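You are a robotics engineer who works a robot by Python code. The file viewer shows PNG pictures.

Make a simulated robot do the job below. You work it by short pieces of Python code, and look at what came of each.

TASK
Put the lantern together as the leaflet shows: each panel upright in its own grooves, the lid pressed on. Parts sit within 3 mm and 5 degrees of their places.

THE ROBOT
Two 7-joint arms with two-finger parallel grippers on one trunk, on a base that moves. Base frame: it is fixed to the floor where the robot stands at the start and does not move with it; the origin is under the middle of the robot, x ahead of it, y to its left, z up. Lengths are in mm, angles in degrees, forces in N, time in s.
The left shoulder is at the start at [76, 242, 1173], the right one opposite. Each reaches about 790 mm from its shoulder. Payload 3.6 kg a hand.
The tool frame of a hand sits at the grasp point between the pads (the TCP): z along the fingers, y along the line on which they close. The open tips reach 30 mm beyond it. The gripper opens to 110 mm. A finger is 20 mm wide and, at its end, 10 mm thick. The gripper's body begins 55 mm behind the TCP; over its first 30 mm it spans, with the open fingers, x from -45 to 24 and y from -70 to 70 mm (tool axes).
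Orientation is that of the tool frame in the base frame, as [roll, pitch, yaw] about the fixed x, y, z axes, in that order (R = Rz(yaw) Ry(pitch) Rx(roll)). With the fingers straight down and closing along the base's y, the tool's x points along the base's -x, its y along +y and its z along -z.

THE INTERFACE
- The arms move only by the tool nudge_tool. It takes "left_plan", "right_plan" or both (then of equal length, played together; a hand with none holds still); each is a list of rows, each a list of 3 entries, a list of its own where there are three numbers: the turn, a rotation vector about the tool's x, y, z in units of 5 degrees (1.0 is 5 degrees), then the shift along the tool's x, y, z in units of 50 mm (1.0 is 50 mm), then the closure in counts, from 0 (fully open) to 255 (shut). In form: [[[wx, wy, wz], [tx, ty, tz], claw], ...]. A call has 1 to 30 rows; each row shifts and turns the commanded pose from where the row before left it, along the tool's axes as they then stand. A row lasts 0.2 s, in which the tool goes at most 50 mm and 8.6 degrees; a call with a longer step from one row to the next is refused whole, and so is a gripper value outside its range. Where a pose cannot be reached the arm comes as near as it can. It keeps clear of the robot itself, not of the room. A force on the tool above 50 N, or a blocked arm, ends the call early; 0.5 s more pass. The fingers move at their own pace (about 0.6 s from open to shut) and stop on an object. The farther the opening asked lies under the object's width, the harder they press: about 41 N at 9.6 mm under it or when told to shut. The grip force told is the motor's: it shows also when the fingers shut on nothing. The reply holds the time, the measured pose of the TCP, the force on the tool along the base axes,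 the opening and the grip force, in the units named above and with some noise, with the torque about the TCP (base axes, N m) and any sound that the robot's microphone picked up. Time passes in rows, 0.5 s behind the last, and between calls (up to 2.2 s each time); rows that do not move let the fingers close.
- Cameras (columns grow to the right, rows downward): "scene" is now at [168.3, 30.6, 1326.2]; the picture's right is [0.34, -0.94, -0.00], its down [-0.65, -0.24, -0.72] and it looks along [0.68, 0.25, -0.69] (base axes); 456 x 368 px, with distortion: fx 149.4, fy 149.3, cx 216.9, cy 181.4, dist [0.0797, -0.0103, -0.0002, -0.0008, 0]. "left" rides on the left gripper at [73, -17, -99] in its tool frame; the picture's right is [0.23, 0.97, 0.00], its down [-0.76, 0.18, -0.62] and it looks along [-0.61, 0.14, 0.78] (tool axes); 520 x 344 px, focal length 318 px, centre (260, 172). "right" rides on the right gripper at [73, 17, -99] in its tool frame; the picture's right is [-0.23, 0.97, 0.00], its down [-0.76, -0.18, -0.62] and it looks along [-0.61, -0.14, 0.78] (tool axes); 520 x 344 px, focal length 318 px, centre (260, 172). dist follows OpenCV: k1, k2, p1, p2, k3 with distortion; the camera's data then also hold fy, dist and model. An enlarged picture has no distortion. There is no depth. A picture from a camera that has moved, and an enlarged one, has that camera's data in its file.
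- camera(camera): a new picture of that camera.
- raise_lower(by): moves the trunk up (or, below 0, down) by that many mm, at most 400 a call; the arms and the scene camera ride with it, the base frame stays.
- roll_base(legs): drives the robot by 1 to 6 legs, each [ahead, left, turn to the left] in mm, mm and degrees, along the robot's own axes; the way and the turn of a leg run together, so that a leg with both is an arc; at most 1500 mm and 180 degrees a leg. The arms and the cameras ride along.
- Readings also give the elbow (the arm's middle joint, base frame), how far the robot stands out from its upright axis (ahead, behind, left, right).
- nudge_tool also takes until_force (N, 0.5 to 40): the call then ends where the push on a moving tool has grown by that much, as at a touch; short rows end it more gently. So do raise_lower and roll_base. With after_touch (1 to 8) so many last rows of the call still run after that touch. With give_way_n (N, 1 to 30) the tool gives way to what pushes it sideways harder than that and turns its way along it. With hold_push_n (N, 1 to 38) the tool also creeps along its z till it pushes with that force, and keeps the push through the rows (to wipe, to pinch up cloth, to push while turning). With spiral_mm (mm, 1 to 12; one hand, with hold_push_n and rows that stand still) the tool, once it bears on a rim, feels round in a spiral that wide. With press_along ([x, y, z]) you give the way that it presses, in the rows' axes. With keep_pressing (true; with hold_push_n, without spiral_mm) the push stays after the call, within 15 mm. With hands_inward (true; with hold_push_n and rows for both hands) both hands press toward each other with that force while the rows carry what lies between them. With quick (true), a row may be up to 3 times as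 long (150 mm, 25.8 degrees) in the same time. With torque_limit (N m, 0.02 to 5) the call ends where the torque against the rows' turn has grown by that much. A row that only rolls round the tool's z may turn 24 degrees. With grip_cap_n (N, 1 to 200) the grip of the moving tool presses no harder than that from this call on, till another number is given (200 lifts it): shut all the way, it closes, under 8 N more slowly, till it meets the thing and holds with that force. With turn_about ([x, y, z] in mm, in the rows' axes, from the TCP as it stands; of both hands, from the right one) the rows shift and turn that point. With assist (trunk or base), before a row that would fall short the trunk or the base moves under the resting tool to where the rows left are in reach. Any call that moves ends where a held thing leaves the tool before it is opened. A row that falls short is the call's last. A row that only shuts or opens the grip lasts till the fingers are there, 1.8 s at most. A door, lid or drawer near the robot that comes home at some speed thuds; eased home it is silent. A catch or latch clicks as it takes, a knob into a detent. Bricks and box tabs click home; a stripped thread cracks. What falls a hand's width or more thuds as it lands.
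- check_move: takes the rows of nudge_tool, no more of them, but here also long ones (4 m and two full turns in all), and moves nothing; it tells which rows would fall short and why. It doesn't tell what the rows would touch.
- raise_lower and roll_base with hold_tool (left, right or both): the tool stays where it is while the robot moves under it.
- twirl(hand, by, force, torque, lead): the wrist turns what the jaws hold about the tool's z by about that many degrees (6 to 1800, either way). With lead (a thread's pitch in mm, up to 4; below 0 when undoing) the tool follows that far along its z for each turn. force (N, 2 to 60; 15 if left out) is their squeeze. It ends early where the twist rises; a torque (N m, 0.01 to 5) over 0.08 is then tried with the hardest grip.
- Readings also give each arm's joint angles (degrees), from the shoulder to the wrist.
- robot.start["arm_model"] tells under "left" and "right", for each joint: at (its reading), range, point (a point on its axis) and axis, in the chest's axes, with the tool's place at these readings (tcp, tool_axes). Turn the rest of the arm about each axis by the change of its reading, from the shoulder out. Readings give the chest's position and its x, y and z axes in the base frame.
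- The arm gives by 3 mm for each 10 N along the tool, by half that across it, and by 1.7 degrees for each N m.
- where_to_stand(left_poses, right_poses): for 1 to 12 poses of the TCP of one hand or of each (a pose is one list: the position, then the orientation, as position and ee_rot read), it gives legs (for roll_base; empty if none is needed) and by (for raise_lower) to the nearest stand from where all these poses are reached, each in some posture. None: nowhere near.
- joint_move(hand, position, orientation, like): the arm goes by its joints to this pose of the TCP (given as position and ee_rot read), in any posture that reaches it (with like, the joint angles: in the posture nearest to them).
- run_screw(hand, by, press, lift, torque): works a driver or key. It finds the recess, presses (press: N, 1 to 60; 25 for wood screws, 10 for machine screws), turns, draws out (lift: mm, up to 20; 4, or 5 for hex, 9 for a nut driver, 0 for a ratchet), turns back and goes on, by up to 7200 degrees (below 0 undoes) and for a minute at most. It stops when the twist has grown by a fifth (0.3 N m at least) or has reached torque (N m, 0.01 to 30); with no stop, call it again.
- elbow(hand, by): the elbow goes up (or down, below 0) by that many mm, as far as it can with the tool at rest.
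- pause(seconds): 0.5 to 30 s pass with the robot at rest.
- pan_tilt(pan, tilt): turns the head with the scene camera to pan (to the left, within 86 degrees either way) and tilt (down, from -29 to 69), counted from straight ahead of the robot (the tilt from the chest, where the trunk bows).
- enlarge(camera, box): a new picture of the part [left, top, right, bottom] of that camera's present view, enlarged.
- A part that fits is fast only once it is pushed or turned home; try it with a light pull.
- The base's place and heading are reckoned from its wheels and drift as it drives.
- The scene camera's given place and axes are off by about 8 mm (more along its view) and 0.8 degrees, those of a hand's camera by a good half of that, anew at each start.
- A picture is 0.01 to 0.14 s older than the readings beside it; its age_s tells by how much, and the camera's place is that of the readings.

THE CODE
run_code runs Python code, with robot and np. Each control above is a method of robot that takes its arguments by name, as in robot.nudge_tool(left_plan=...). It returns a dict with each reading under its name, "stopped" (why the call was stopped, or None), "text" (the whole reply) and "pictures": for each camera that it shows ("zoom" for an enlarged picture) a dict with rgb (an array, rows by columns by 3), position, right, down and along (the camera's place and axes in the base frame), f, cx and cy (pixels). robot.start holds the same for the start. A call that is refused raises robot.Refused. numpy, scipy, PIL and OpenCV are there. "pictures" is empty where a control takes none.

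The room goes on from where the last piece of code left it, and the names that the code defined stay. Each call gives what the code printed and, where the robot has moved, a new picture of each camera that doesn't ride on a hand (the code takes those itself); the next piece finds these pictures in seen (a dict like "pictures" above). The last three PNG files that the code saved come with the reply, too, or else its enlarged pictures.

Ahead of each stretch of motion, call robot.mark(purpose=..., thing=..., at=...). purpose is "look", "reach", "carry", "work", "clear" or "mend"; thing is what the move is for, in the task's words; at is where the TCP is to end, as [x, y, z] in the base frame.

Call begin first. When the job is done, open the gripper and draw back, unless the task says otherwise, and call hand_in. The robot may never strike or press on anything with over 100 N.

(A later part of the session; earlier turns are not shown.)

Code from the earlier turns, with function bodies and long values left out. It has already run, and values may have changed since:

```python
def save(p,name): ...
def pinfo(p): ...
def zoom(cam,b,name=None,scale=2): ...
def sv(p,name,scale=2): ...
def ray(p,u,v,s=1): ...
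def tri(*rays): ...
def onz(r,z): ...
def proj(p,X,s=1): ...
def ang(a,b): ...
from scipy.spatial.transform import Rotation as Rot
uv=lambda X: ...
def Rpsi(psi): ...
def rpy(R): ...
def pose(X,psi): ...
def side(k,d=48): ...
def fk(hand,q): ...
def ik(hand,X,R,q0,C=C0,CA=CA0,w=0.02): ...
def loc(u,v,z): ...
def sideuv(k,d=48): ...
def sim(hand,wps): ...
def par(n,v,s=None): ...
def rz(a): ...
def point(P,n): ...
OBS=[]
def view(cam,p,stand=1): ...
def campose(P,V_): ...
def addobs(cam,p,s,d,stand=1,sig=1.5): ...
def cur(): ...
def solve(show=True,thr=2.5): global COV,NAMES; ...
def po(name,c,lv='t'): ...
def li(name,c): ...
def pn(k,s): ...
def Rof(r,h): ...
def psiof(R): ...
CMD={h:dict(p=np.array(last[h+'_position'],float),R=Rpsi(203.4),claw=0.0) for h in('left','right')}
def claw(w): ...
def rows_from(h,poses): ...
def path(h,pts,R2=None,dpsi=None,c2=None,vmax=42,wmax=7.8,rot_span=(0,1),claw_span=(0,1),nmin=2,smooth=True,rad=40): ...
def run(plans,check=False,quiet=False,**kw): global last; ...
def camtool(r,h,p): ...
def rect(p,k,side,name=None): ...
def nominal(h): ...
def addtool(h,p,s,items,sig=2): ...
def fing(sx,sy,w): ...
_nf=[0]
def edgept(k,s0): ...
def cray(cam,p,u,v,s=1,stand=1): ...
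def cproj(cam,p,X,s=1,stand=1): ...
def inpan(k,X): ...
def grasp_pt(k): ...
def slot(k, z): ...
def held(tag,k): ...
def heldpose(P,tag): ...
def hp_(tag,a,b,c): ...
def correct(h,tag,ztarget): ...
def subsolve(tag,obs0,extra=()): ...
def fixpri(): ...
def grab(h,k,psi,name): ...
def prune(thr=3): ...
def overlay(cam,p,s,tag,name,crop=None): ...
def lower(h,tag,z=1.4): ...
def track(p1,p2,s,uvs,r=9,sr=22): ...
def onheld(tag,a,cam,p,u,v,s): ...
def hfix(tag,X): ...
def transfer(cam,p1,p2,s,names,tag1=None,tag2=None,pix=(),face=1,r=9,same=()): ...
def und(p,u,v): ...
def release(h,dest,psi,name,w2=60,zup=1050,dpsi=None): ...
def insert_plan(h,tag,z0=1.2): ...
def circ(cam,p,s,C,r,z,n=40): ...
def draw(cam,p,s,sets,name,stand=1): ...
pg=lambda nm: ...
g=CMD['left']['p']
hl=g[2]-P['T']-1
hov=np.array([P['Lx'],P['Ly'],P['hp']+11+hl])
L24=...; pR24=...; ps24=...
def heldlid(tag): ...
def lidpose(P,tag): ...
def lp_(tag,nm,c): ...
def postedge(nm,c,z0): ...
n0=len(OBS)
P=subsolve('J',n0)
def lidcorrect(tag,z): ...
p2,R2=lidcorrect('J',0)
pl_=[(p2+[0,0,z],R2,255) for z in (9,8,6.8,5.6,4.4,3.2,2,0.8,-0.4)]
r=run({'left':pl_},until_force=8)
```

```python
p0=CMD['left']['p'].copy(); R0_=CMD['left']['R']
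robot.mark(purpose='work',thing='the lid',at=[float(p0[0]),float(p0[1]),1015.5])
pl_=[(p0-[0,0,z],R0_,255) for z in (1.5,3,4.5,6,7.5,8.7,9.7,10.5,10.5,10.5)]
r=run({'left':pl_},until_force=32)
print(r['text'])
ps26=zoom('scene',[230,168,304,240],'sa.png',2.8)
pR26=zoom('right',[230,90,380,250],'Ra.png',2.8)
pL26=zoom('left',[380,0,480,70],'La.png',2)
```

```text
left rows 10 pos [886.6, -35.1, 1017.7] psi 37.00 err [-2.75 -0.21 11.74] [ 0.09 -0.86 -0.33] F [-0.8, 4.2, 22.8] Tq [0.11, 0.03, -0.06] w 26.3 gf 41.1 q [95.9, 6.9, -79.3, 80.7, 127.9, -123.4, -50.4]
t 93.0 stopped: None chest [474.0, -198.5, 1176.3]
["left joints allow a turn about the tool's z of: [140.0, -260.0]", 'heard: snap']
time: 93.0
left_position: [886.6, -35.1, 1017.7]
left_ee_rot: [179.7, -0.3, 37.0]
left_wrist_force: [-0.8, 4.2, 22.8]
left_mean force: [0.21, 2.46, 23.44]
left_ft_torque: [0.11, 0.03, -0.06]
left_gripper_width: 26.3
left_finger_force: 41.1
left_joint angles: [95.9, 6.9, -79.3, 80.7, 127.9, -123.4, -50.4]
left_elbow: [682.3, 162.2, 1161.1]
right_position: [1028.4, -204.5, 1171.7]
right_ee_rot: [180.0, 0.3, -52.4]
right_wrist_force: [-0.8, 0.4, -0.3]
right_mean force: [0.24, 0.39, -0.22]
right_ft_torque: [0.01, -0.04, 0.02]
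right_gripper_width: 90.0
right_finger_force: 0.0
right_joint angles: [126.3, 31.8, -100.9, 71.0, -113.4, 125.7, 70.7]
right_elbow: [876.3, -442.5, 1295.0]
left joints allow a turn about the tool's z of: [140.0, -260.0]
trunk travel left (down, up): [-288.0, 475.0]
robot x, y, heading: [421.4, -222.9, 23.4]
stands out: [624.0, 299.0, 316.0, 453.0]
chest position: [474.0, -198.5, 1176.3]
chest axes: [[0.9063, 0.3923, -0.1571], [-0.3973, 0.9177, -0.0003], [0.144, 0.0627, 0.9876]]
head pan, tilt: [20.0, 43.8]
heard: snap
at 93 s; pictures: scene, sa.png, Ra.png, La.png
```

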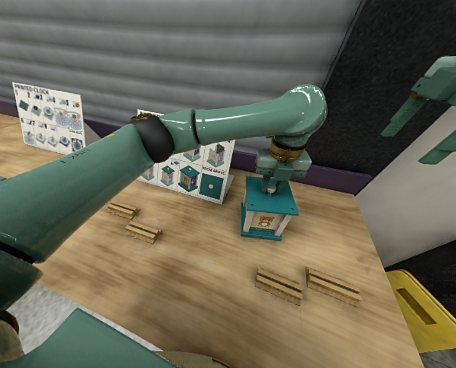

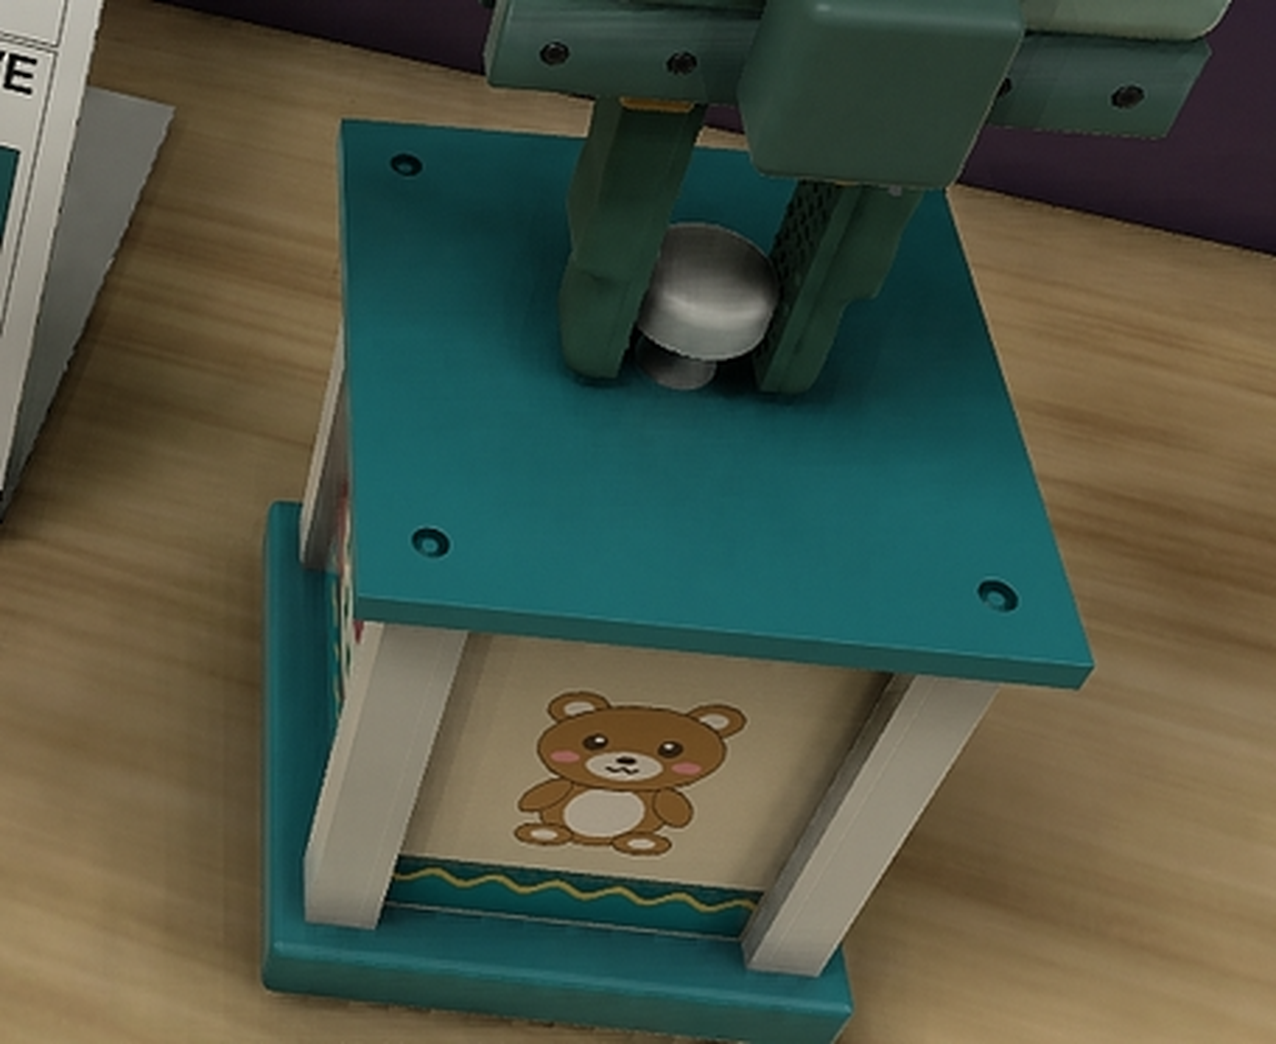

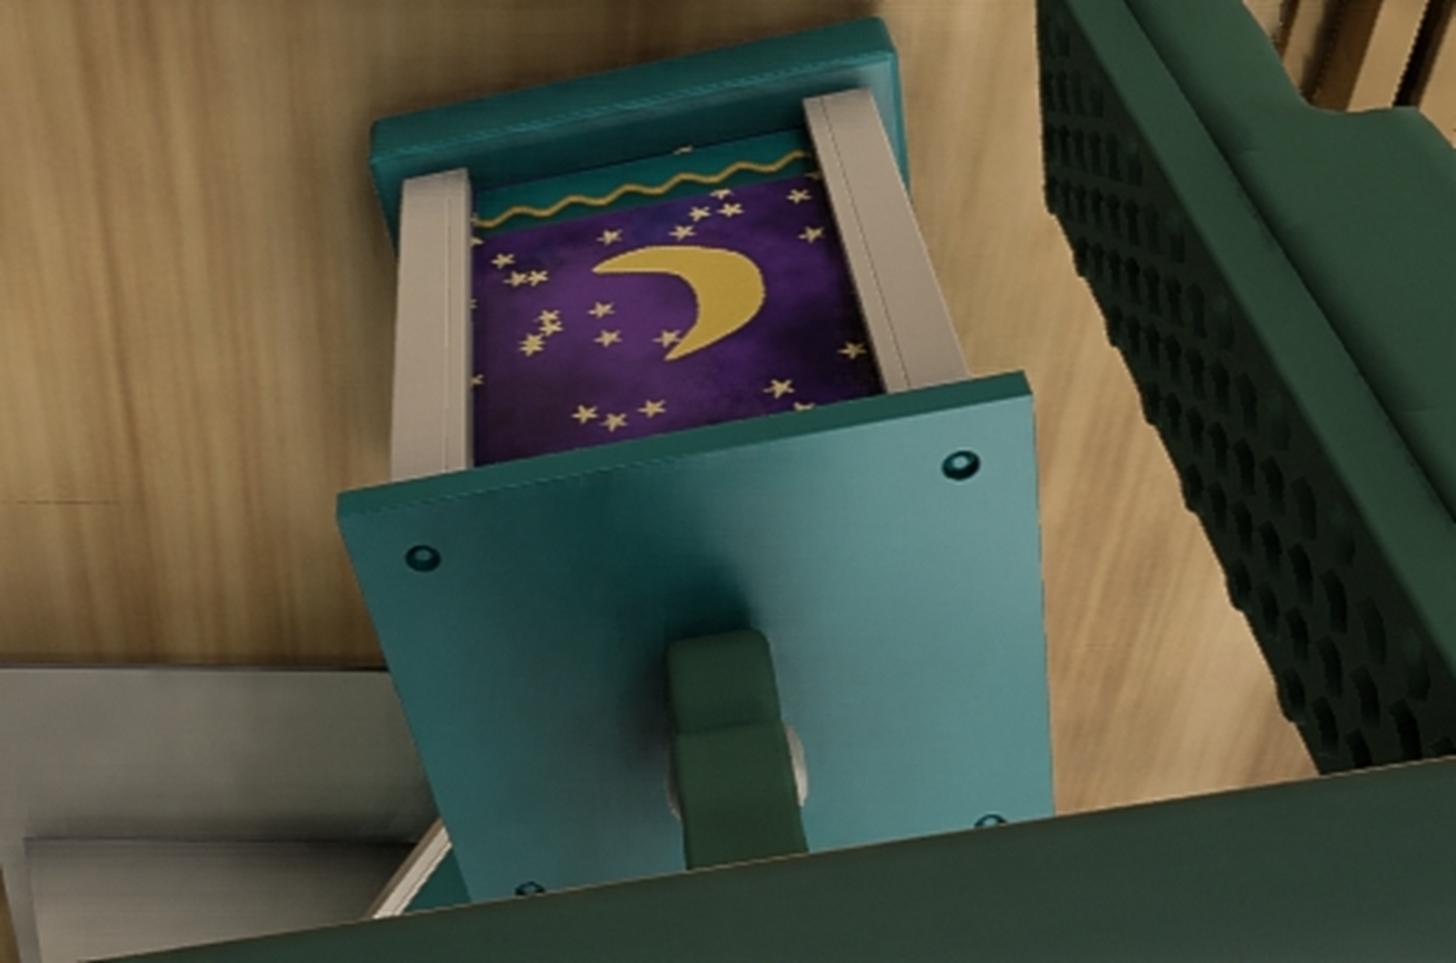

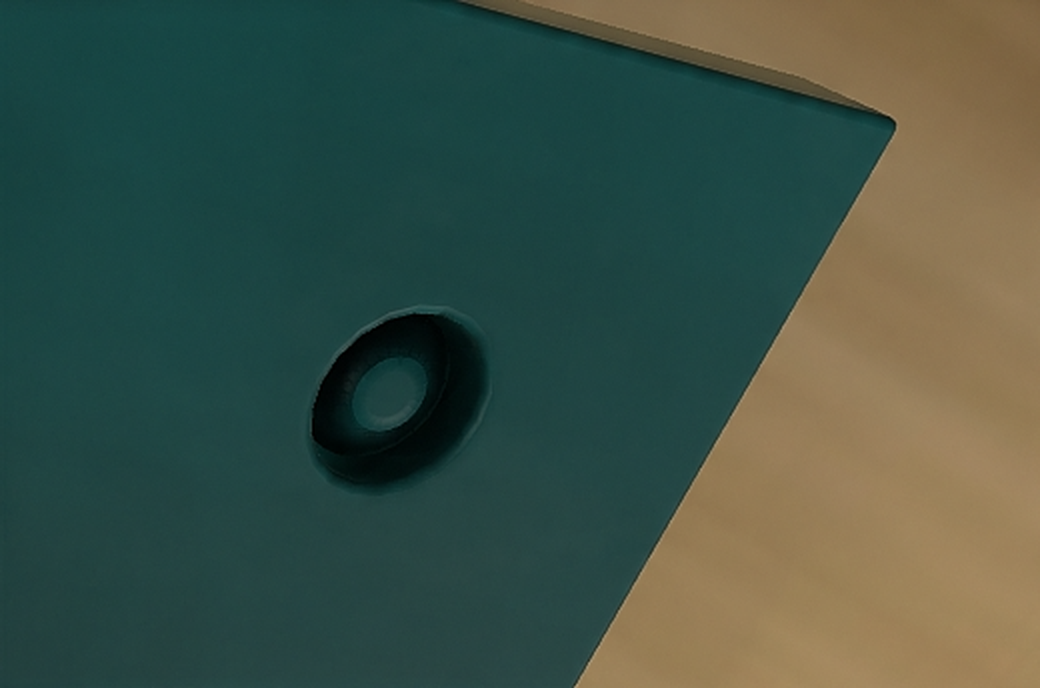

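```python
n0=len(OBS); NF0=_nf[0]; heldlid('K')
addobs('scene',ps26,2.8,[(lp_('K','FL','c'),(355,597)),(lp_('K','FR','c'),(1094,666)),(lp_('K','BL','c'),(341,119)),(lp_('K','FR','b'),(1079,690)),(lp_('K','FL','h'),(430,543)),(lp_('K','FR','h'),(997,595)),(lp_('K','BL','h'),(405,165)),
 (po('FL','oo','b'),(305,923)),(po('FL','oi','b'),(376,928)),(po('FR','oi','b'),(747,970)),(po('FR','oo','b'),(821,976)),(po('BL','io','b'),(301,567)),(postedge('FR','oo',960),(999,686)),(postedge('FL','oi',960),(467,632))])
addobs('right',pR26,2.8,[(lp_('K','BR','c'),(338,519)),(lp_('K','FR','c'),(1032,395)),(lp_('K','BR','b'),(337,493)),(lp_('K','FR','b'),(1023,371)),(lp_('K','BR','h'),(423,558)),(lp_('K','FR','h'),(961,464)),
 (po('BR','oo','b'),(403,181)),(po('BR','io','b'),(466,168)),(po('FR','io','b'),(803,99)),(po('FR','oo','b'),(871,87)),(postedge('BR','oo',960),(391,483)),(postedge('FR','oo',960),(968,376))])
fixpri(); P=subsolve('K',n0)
pc=CMD['left']['p'].copy()
pl_=[(np.array([pc[0]-0.6,pc[1],z]),R0_,255) for z in (1010,1014,1016.8,1018,1018.6,1018.6,1018.6,1018.6)]
r=run({'left':pl_}); print(r.get('left_mean force'))
pL27=zoom('left',[380,0,480,70],'La.png',2)
ps27=zoom('scene',[230,168,304,240],'sa.png',2.8)
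```

```text
rms 0.62
K_x=0.12±0.23; K_y=-0.04±0.22; K_z=0.34±0.35; K_rx=-0.17±0.29; K_ry=-0.25±0.20; K_rz=-0.10±0.15; v30_t0=0.55±0.54; v30_r0=0.01±0.06; v30_t1=0.28±0.56; v30_r1=-0.02±0.06; v30_t2=0.60±0.55; v30_r2=0.04±0.07; v31_t0=0.05±0.50; v31_r0=-0.09±0.07; v31_t1=0.50±0.57; v31_r1=-0.00±0.07; v31_t2=-0.42±0.54; v31_r2=0.02±0.08
left rows 8 pos [886.7, -35.0, 1017.7] psi 37.10 err [-2.05 -0.11 -0.9 ] [-0.35 -0.45 -0.23] F [-0.9, 0.0, -8.7] Tq [-0.02, -0.05, -0.05] w 26.3 gf 41.2 q [96.2, 7.0, -79.4, 80.9, 128.5, -123.4, -50.2]
t 94.7 stopped: None chest [474.7, -198.8, 1175.1]
["left joints allow a turn about the tool's z of: [140.0, -260.0]"]
[-0.68, 0.77, -7.77]
at 95 s; pictures: scene, La.png, sa.png
```

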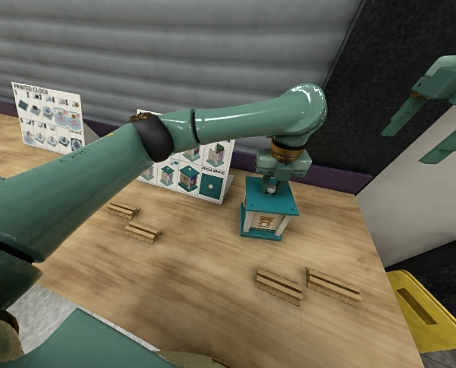

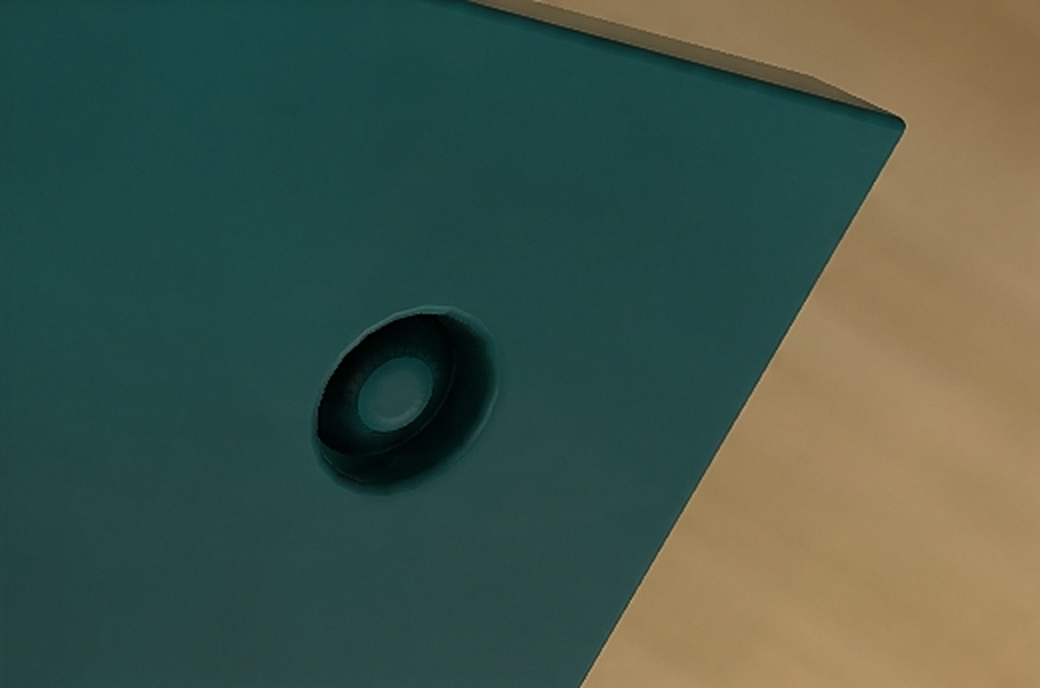

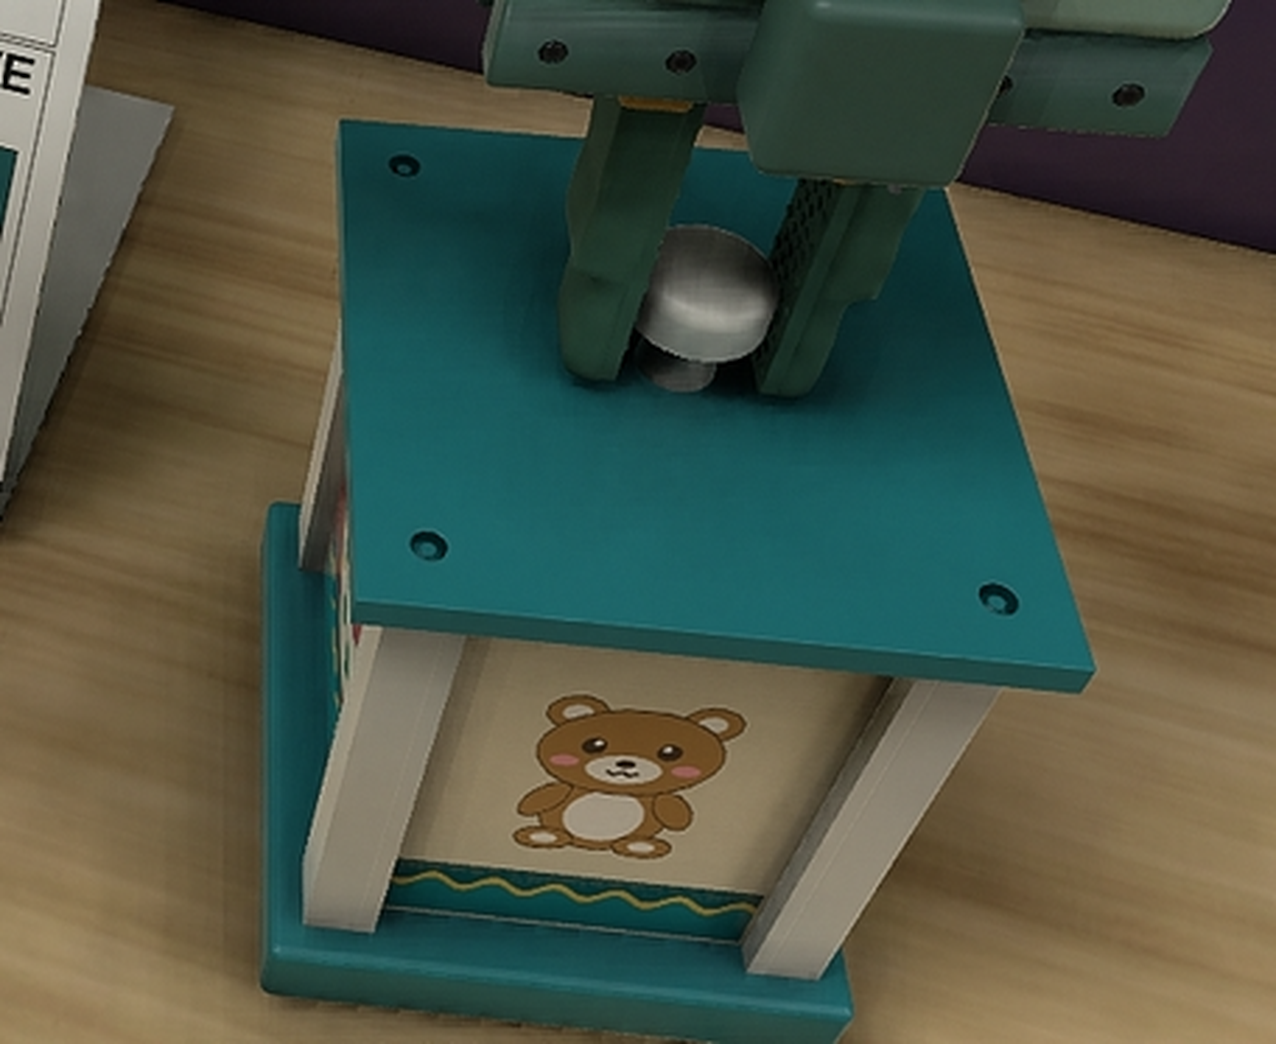

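```python
h='left'; p0=CMD[h]['p']-[0,0,1.8]; R0_=CMD[h]['R']
dest=np.array([735.,150.,1150.])
robot.mark(purpose='clear',thing='the lid',at=[float(x) for x in dest])
sv_=dict(CMD[h]); CMD[h]=dict(p=p0,R=R0_,claw=claw(55))
pl_=path(h,[np.array([p0[0],p0[1],1110]),dest],R0_,c2=0,claw_span=(0.1,0.8),rad=40,vmax=40)
CMD[h]=sv_
pl_=[(p0,R0_,255),(p0,R0_,claw(55))]+pl_
r=run({h:pl_},check=True)
if 'every row' in r['text']:
    r=run({h:pl_})
    ps28=zoom('scene',[228,170,306,246],'sa.png',2.6)
    pR28=zoom('right',[230,90,380,250],'Ra.png',2.4)
    L28=robot.camera(camera='left')['pictures']['left']; sv(L28,'L28.png',2)
```

```text
13 rows: every row is in reach
left rows 13 pos [733.2, 151.0, 1148.7] psi 37.10 err [-1.8  1.  -1.3] [-0.04 -0.2  -0.23] F [-0.6, -0.3, -0.2] Tq [0.03, 0.02, 0.0] w 107.3 gf 0.2 q [117.6, 48.0, -81.7, 109.3, 160.2, -134.9, -50.9]
t 97.9 stopped: None chest [475.6, -198.8, 1175.8]
["left joints allow a turn about the tool's z of: [120.0, -270.0]"]
at 98 s; pictures: scene, sa.png, Ra.png, L28.png
```

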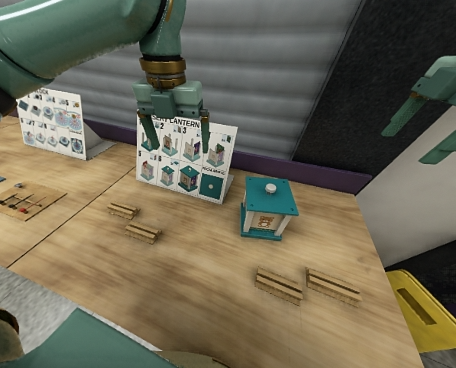

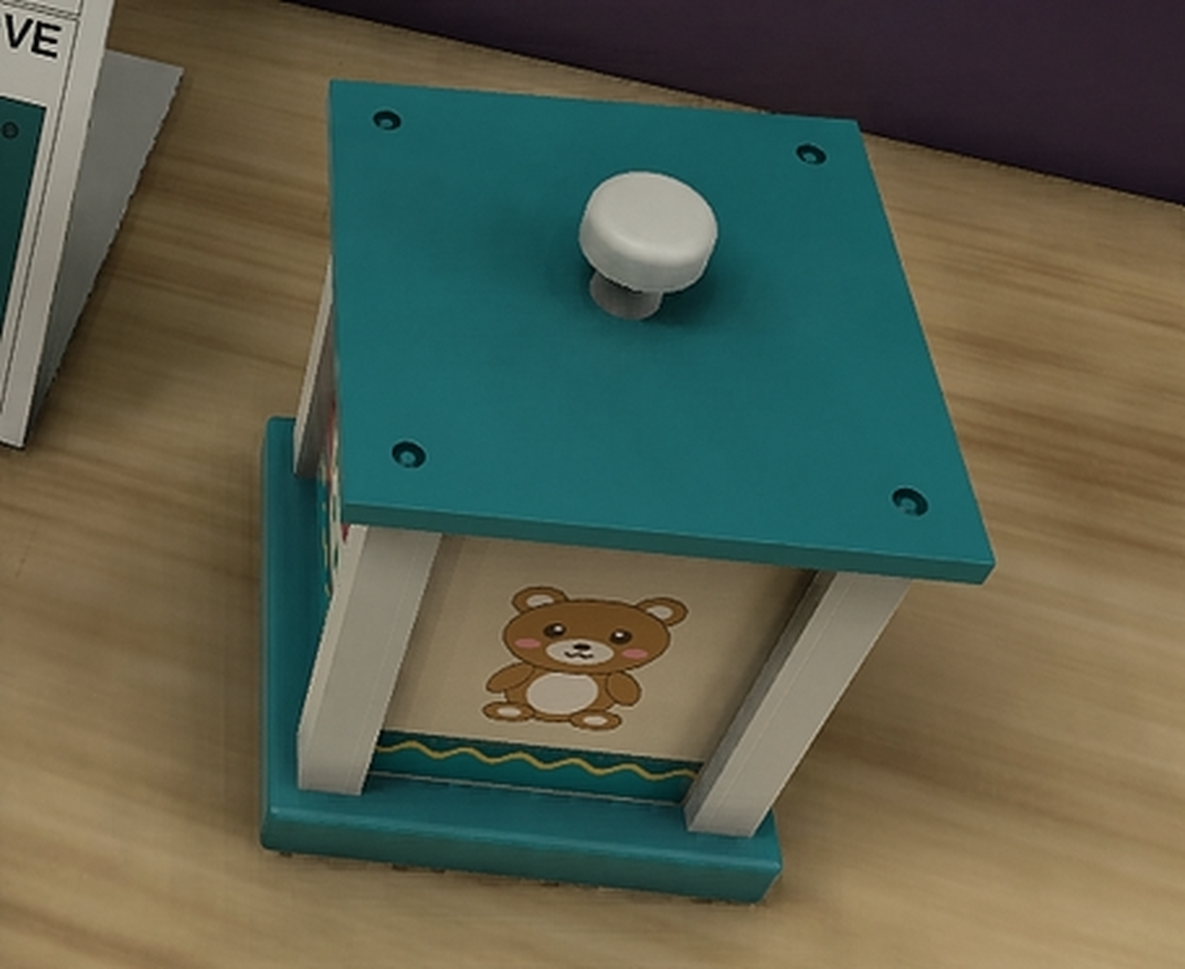

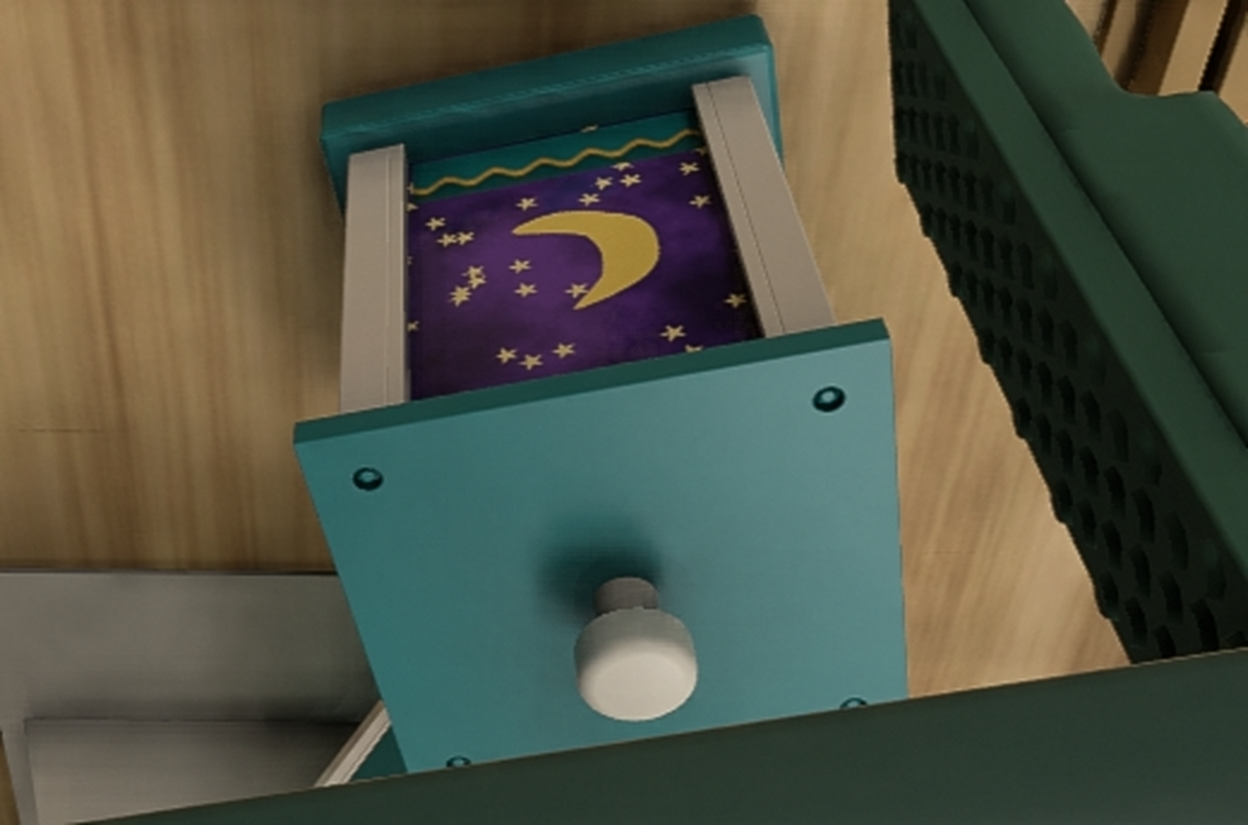

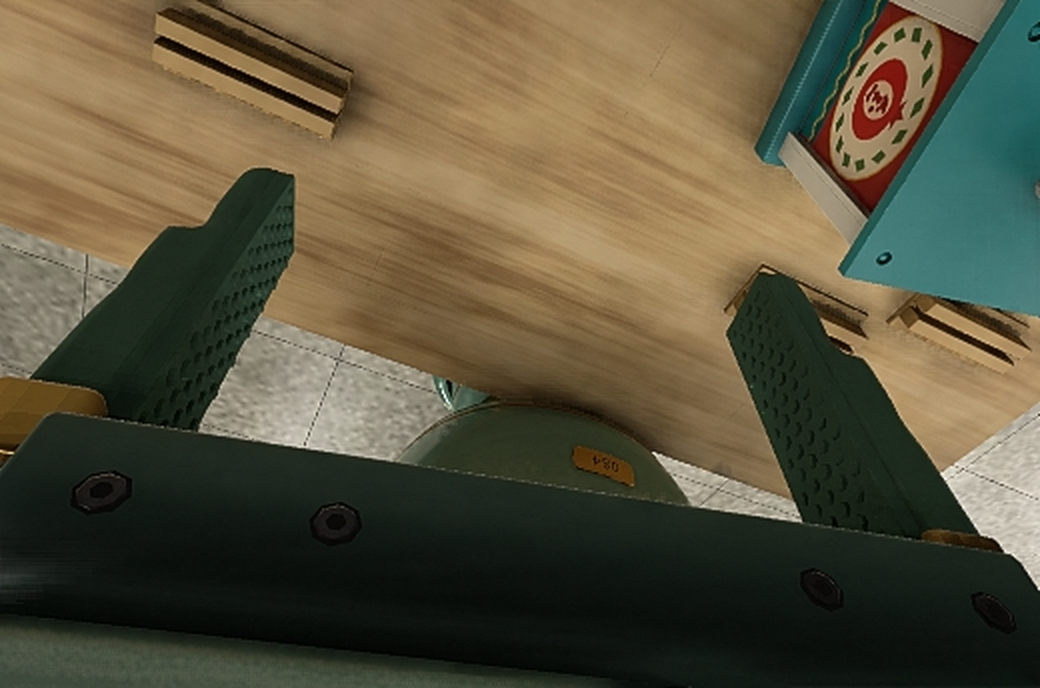

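Request:
hand_in()

```text
Handed in.
```

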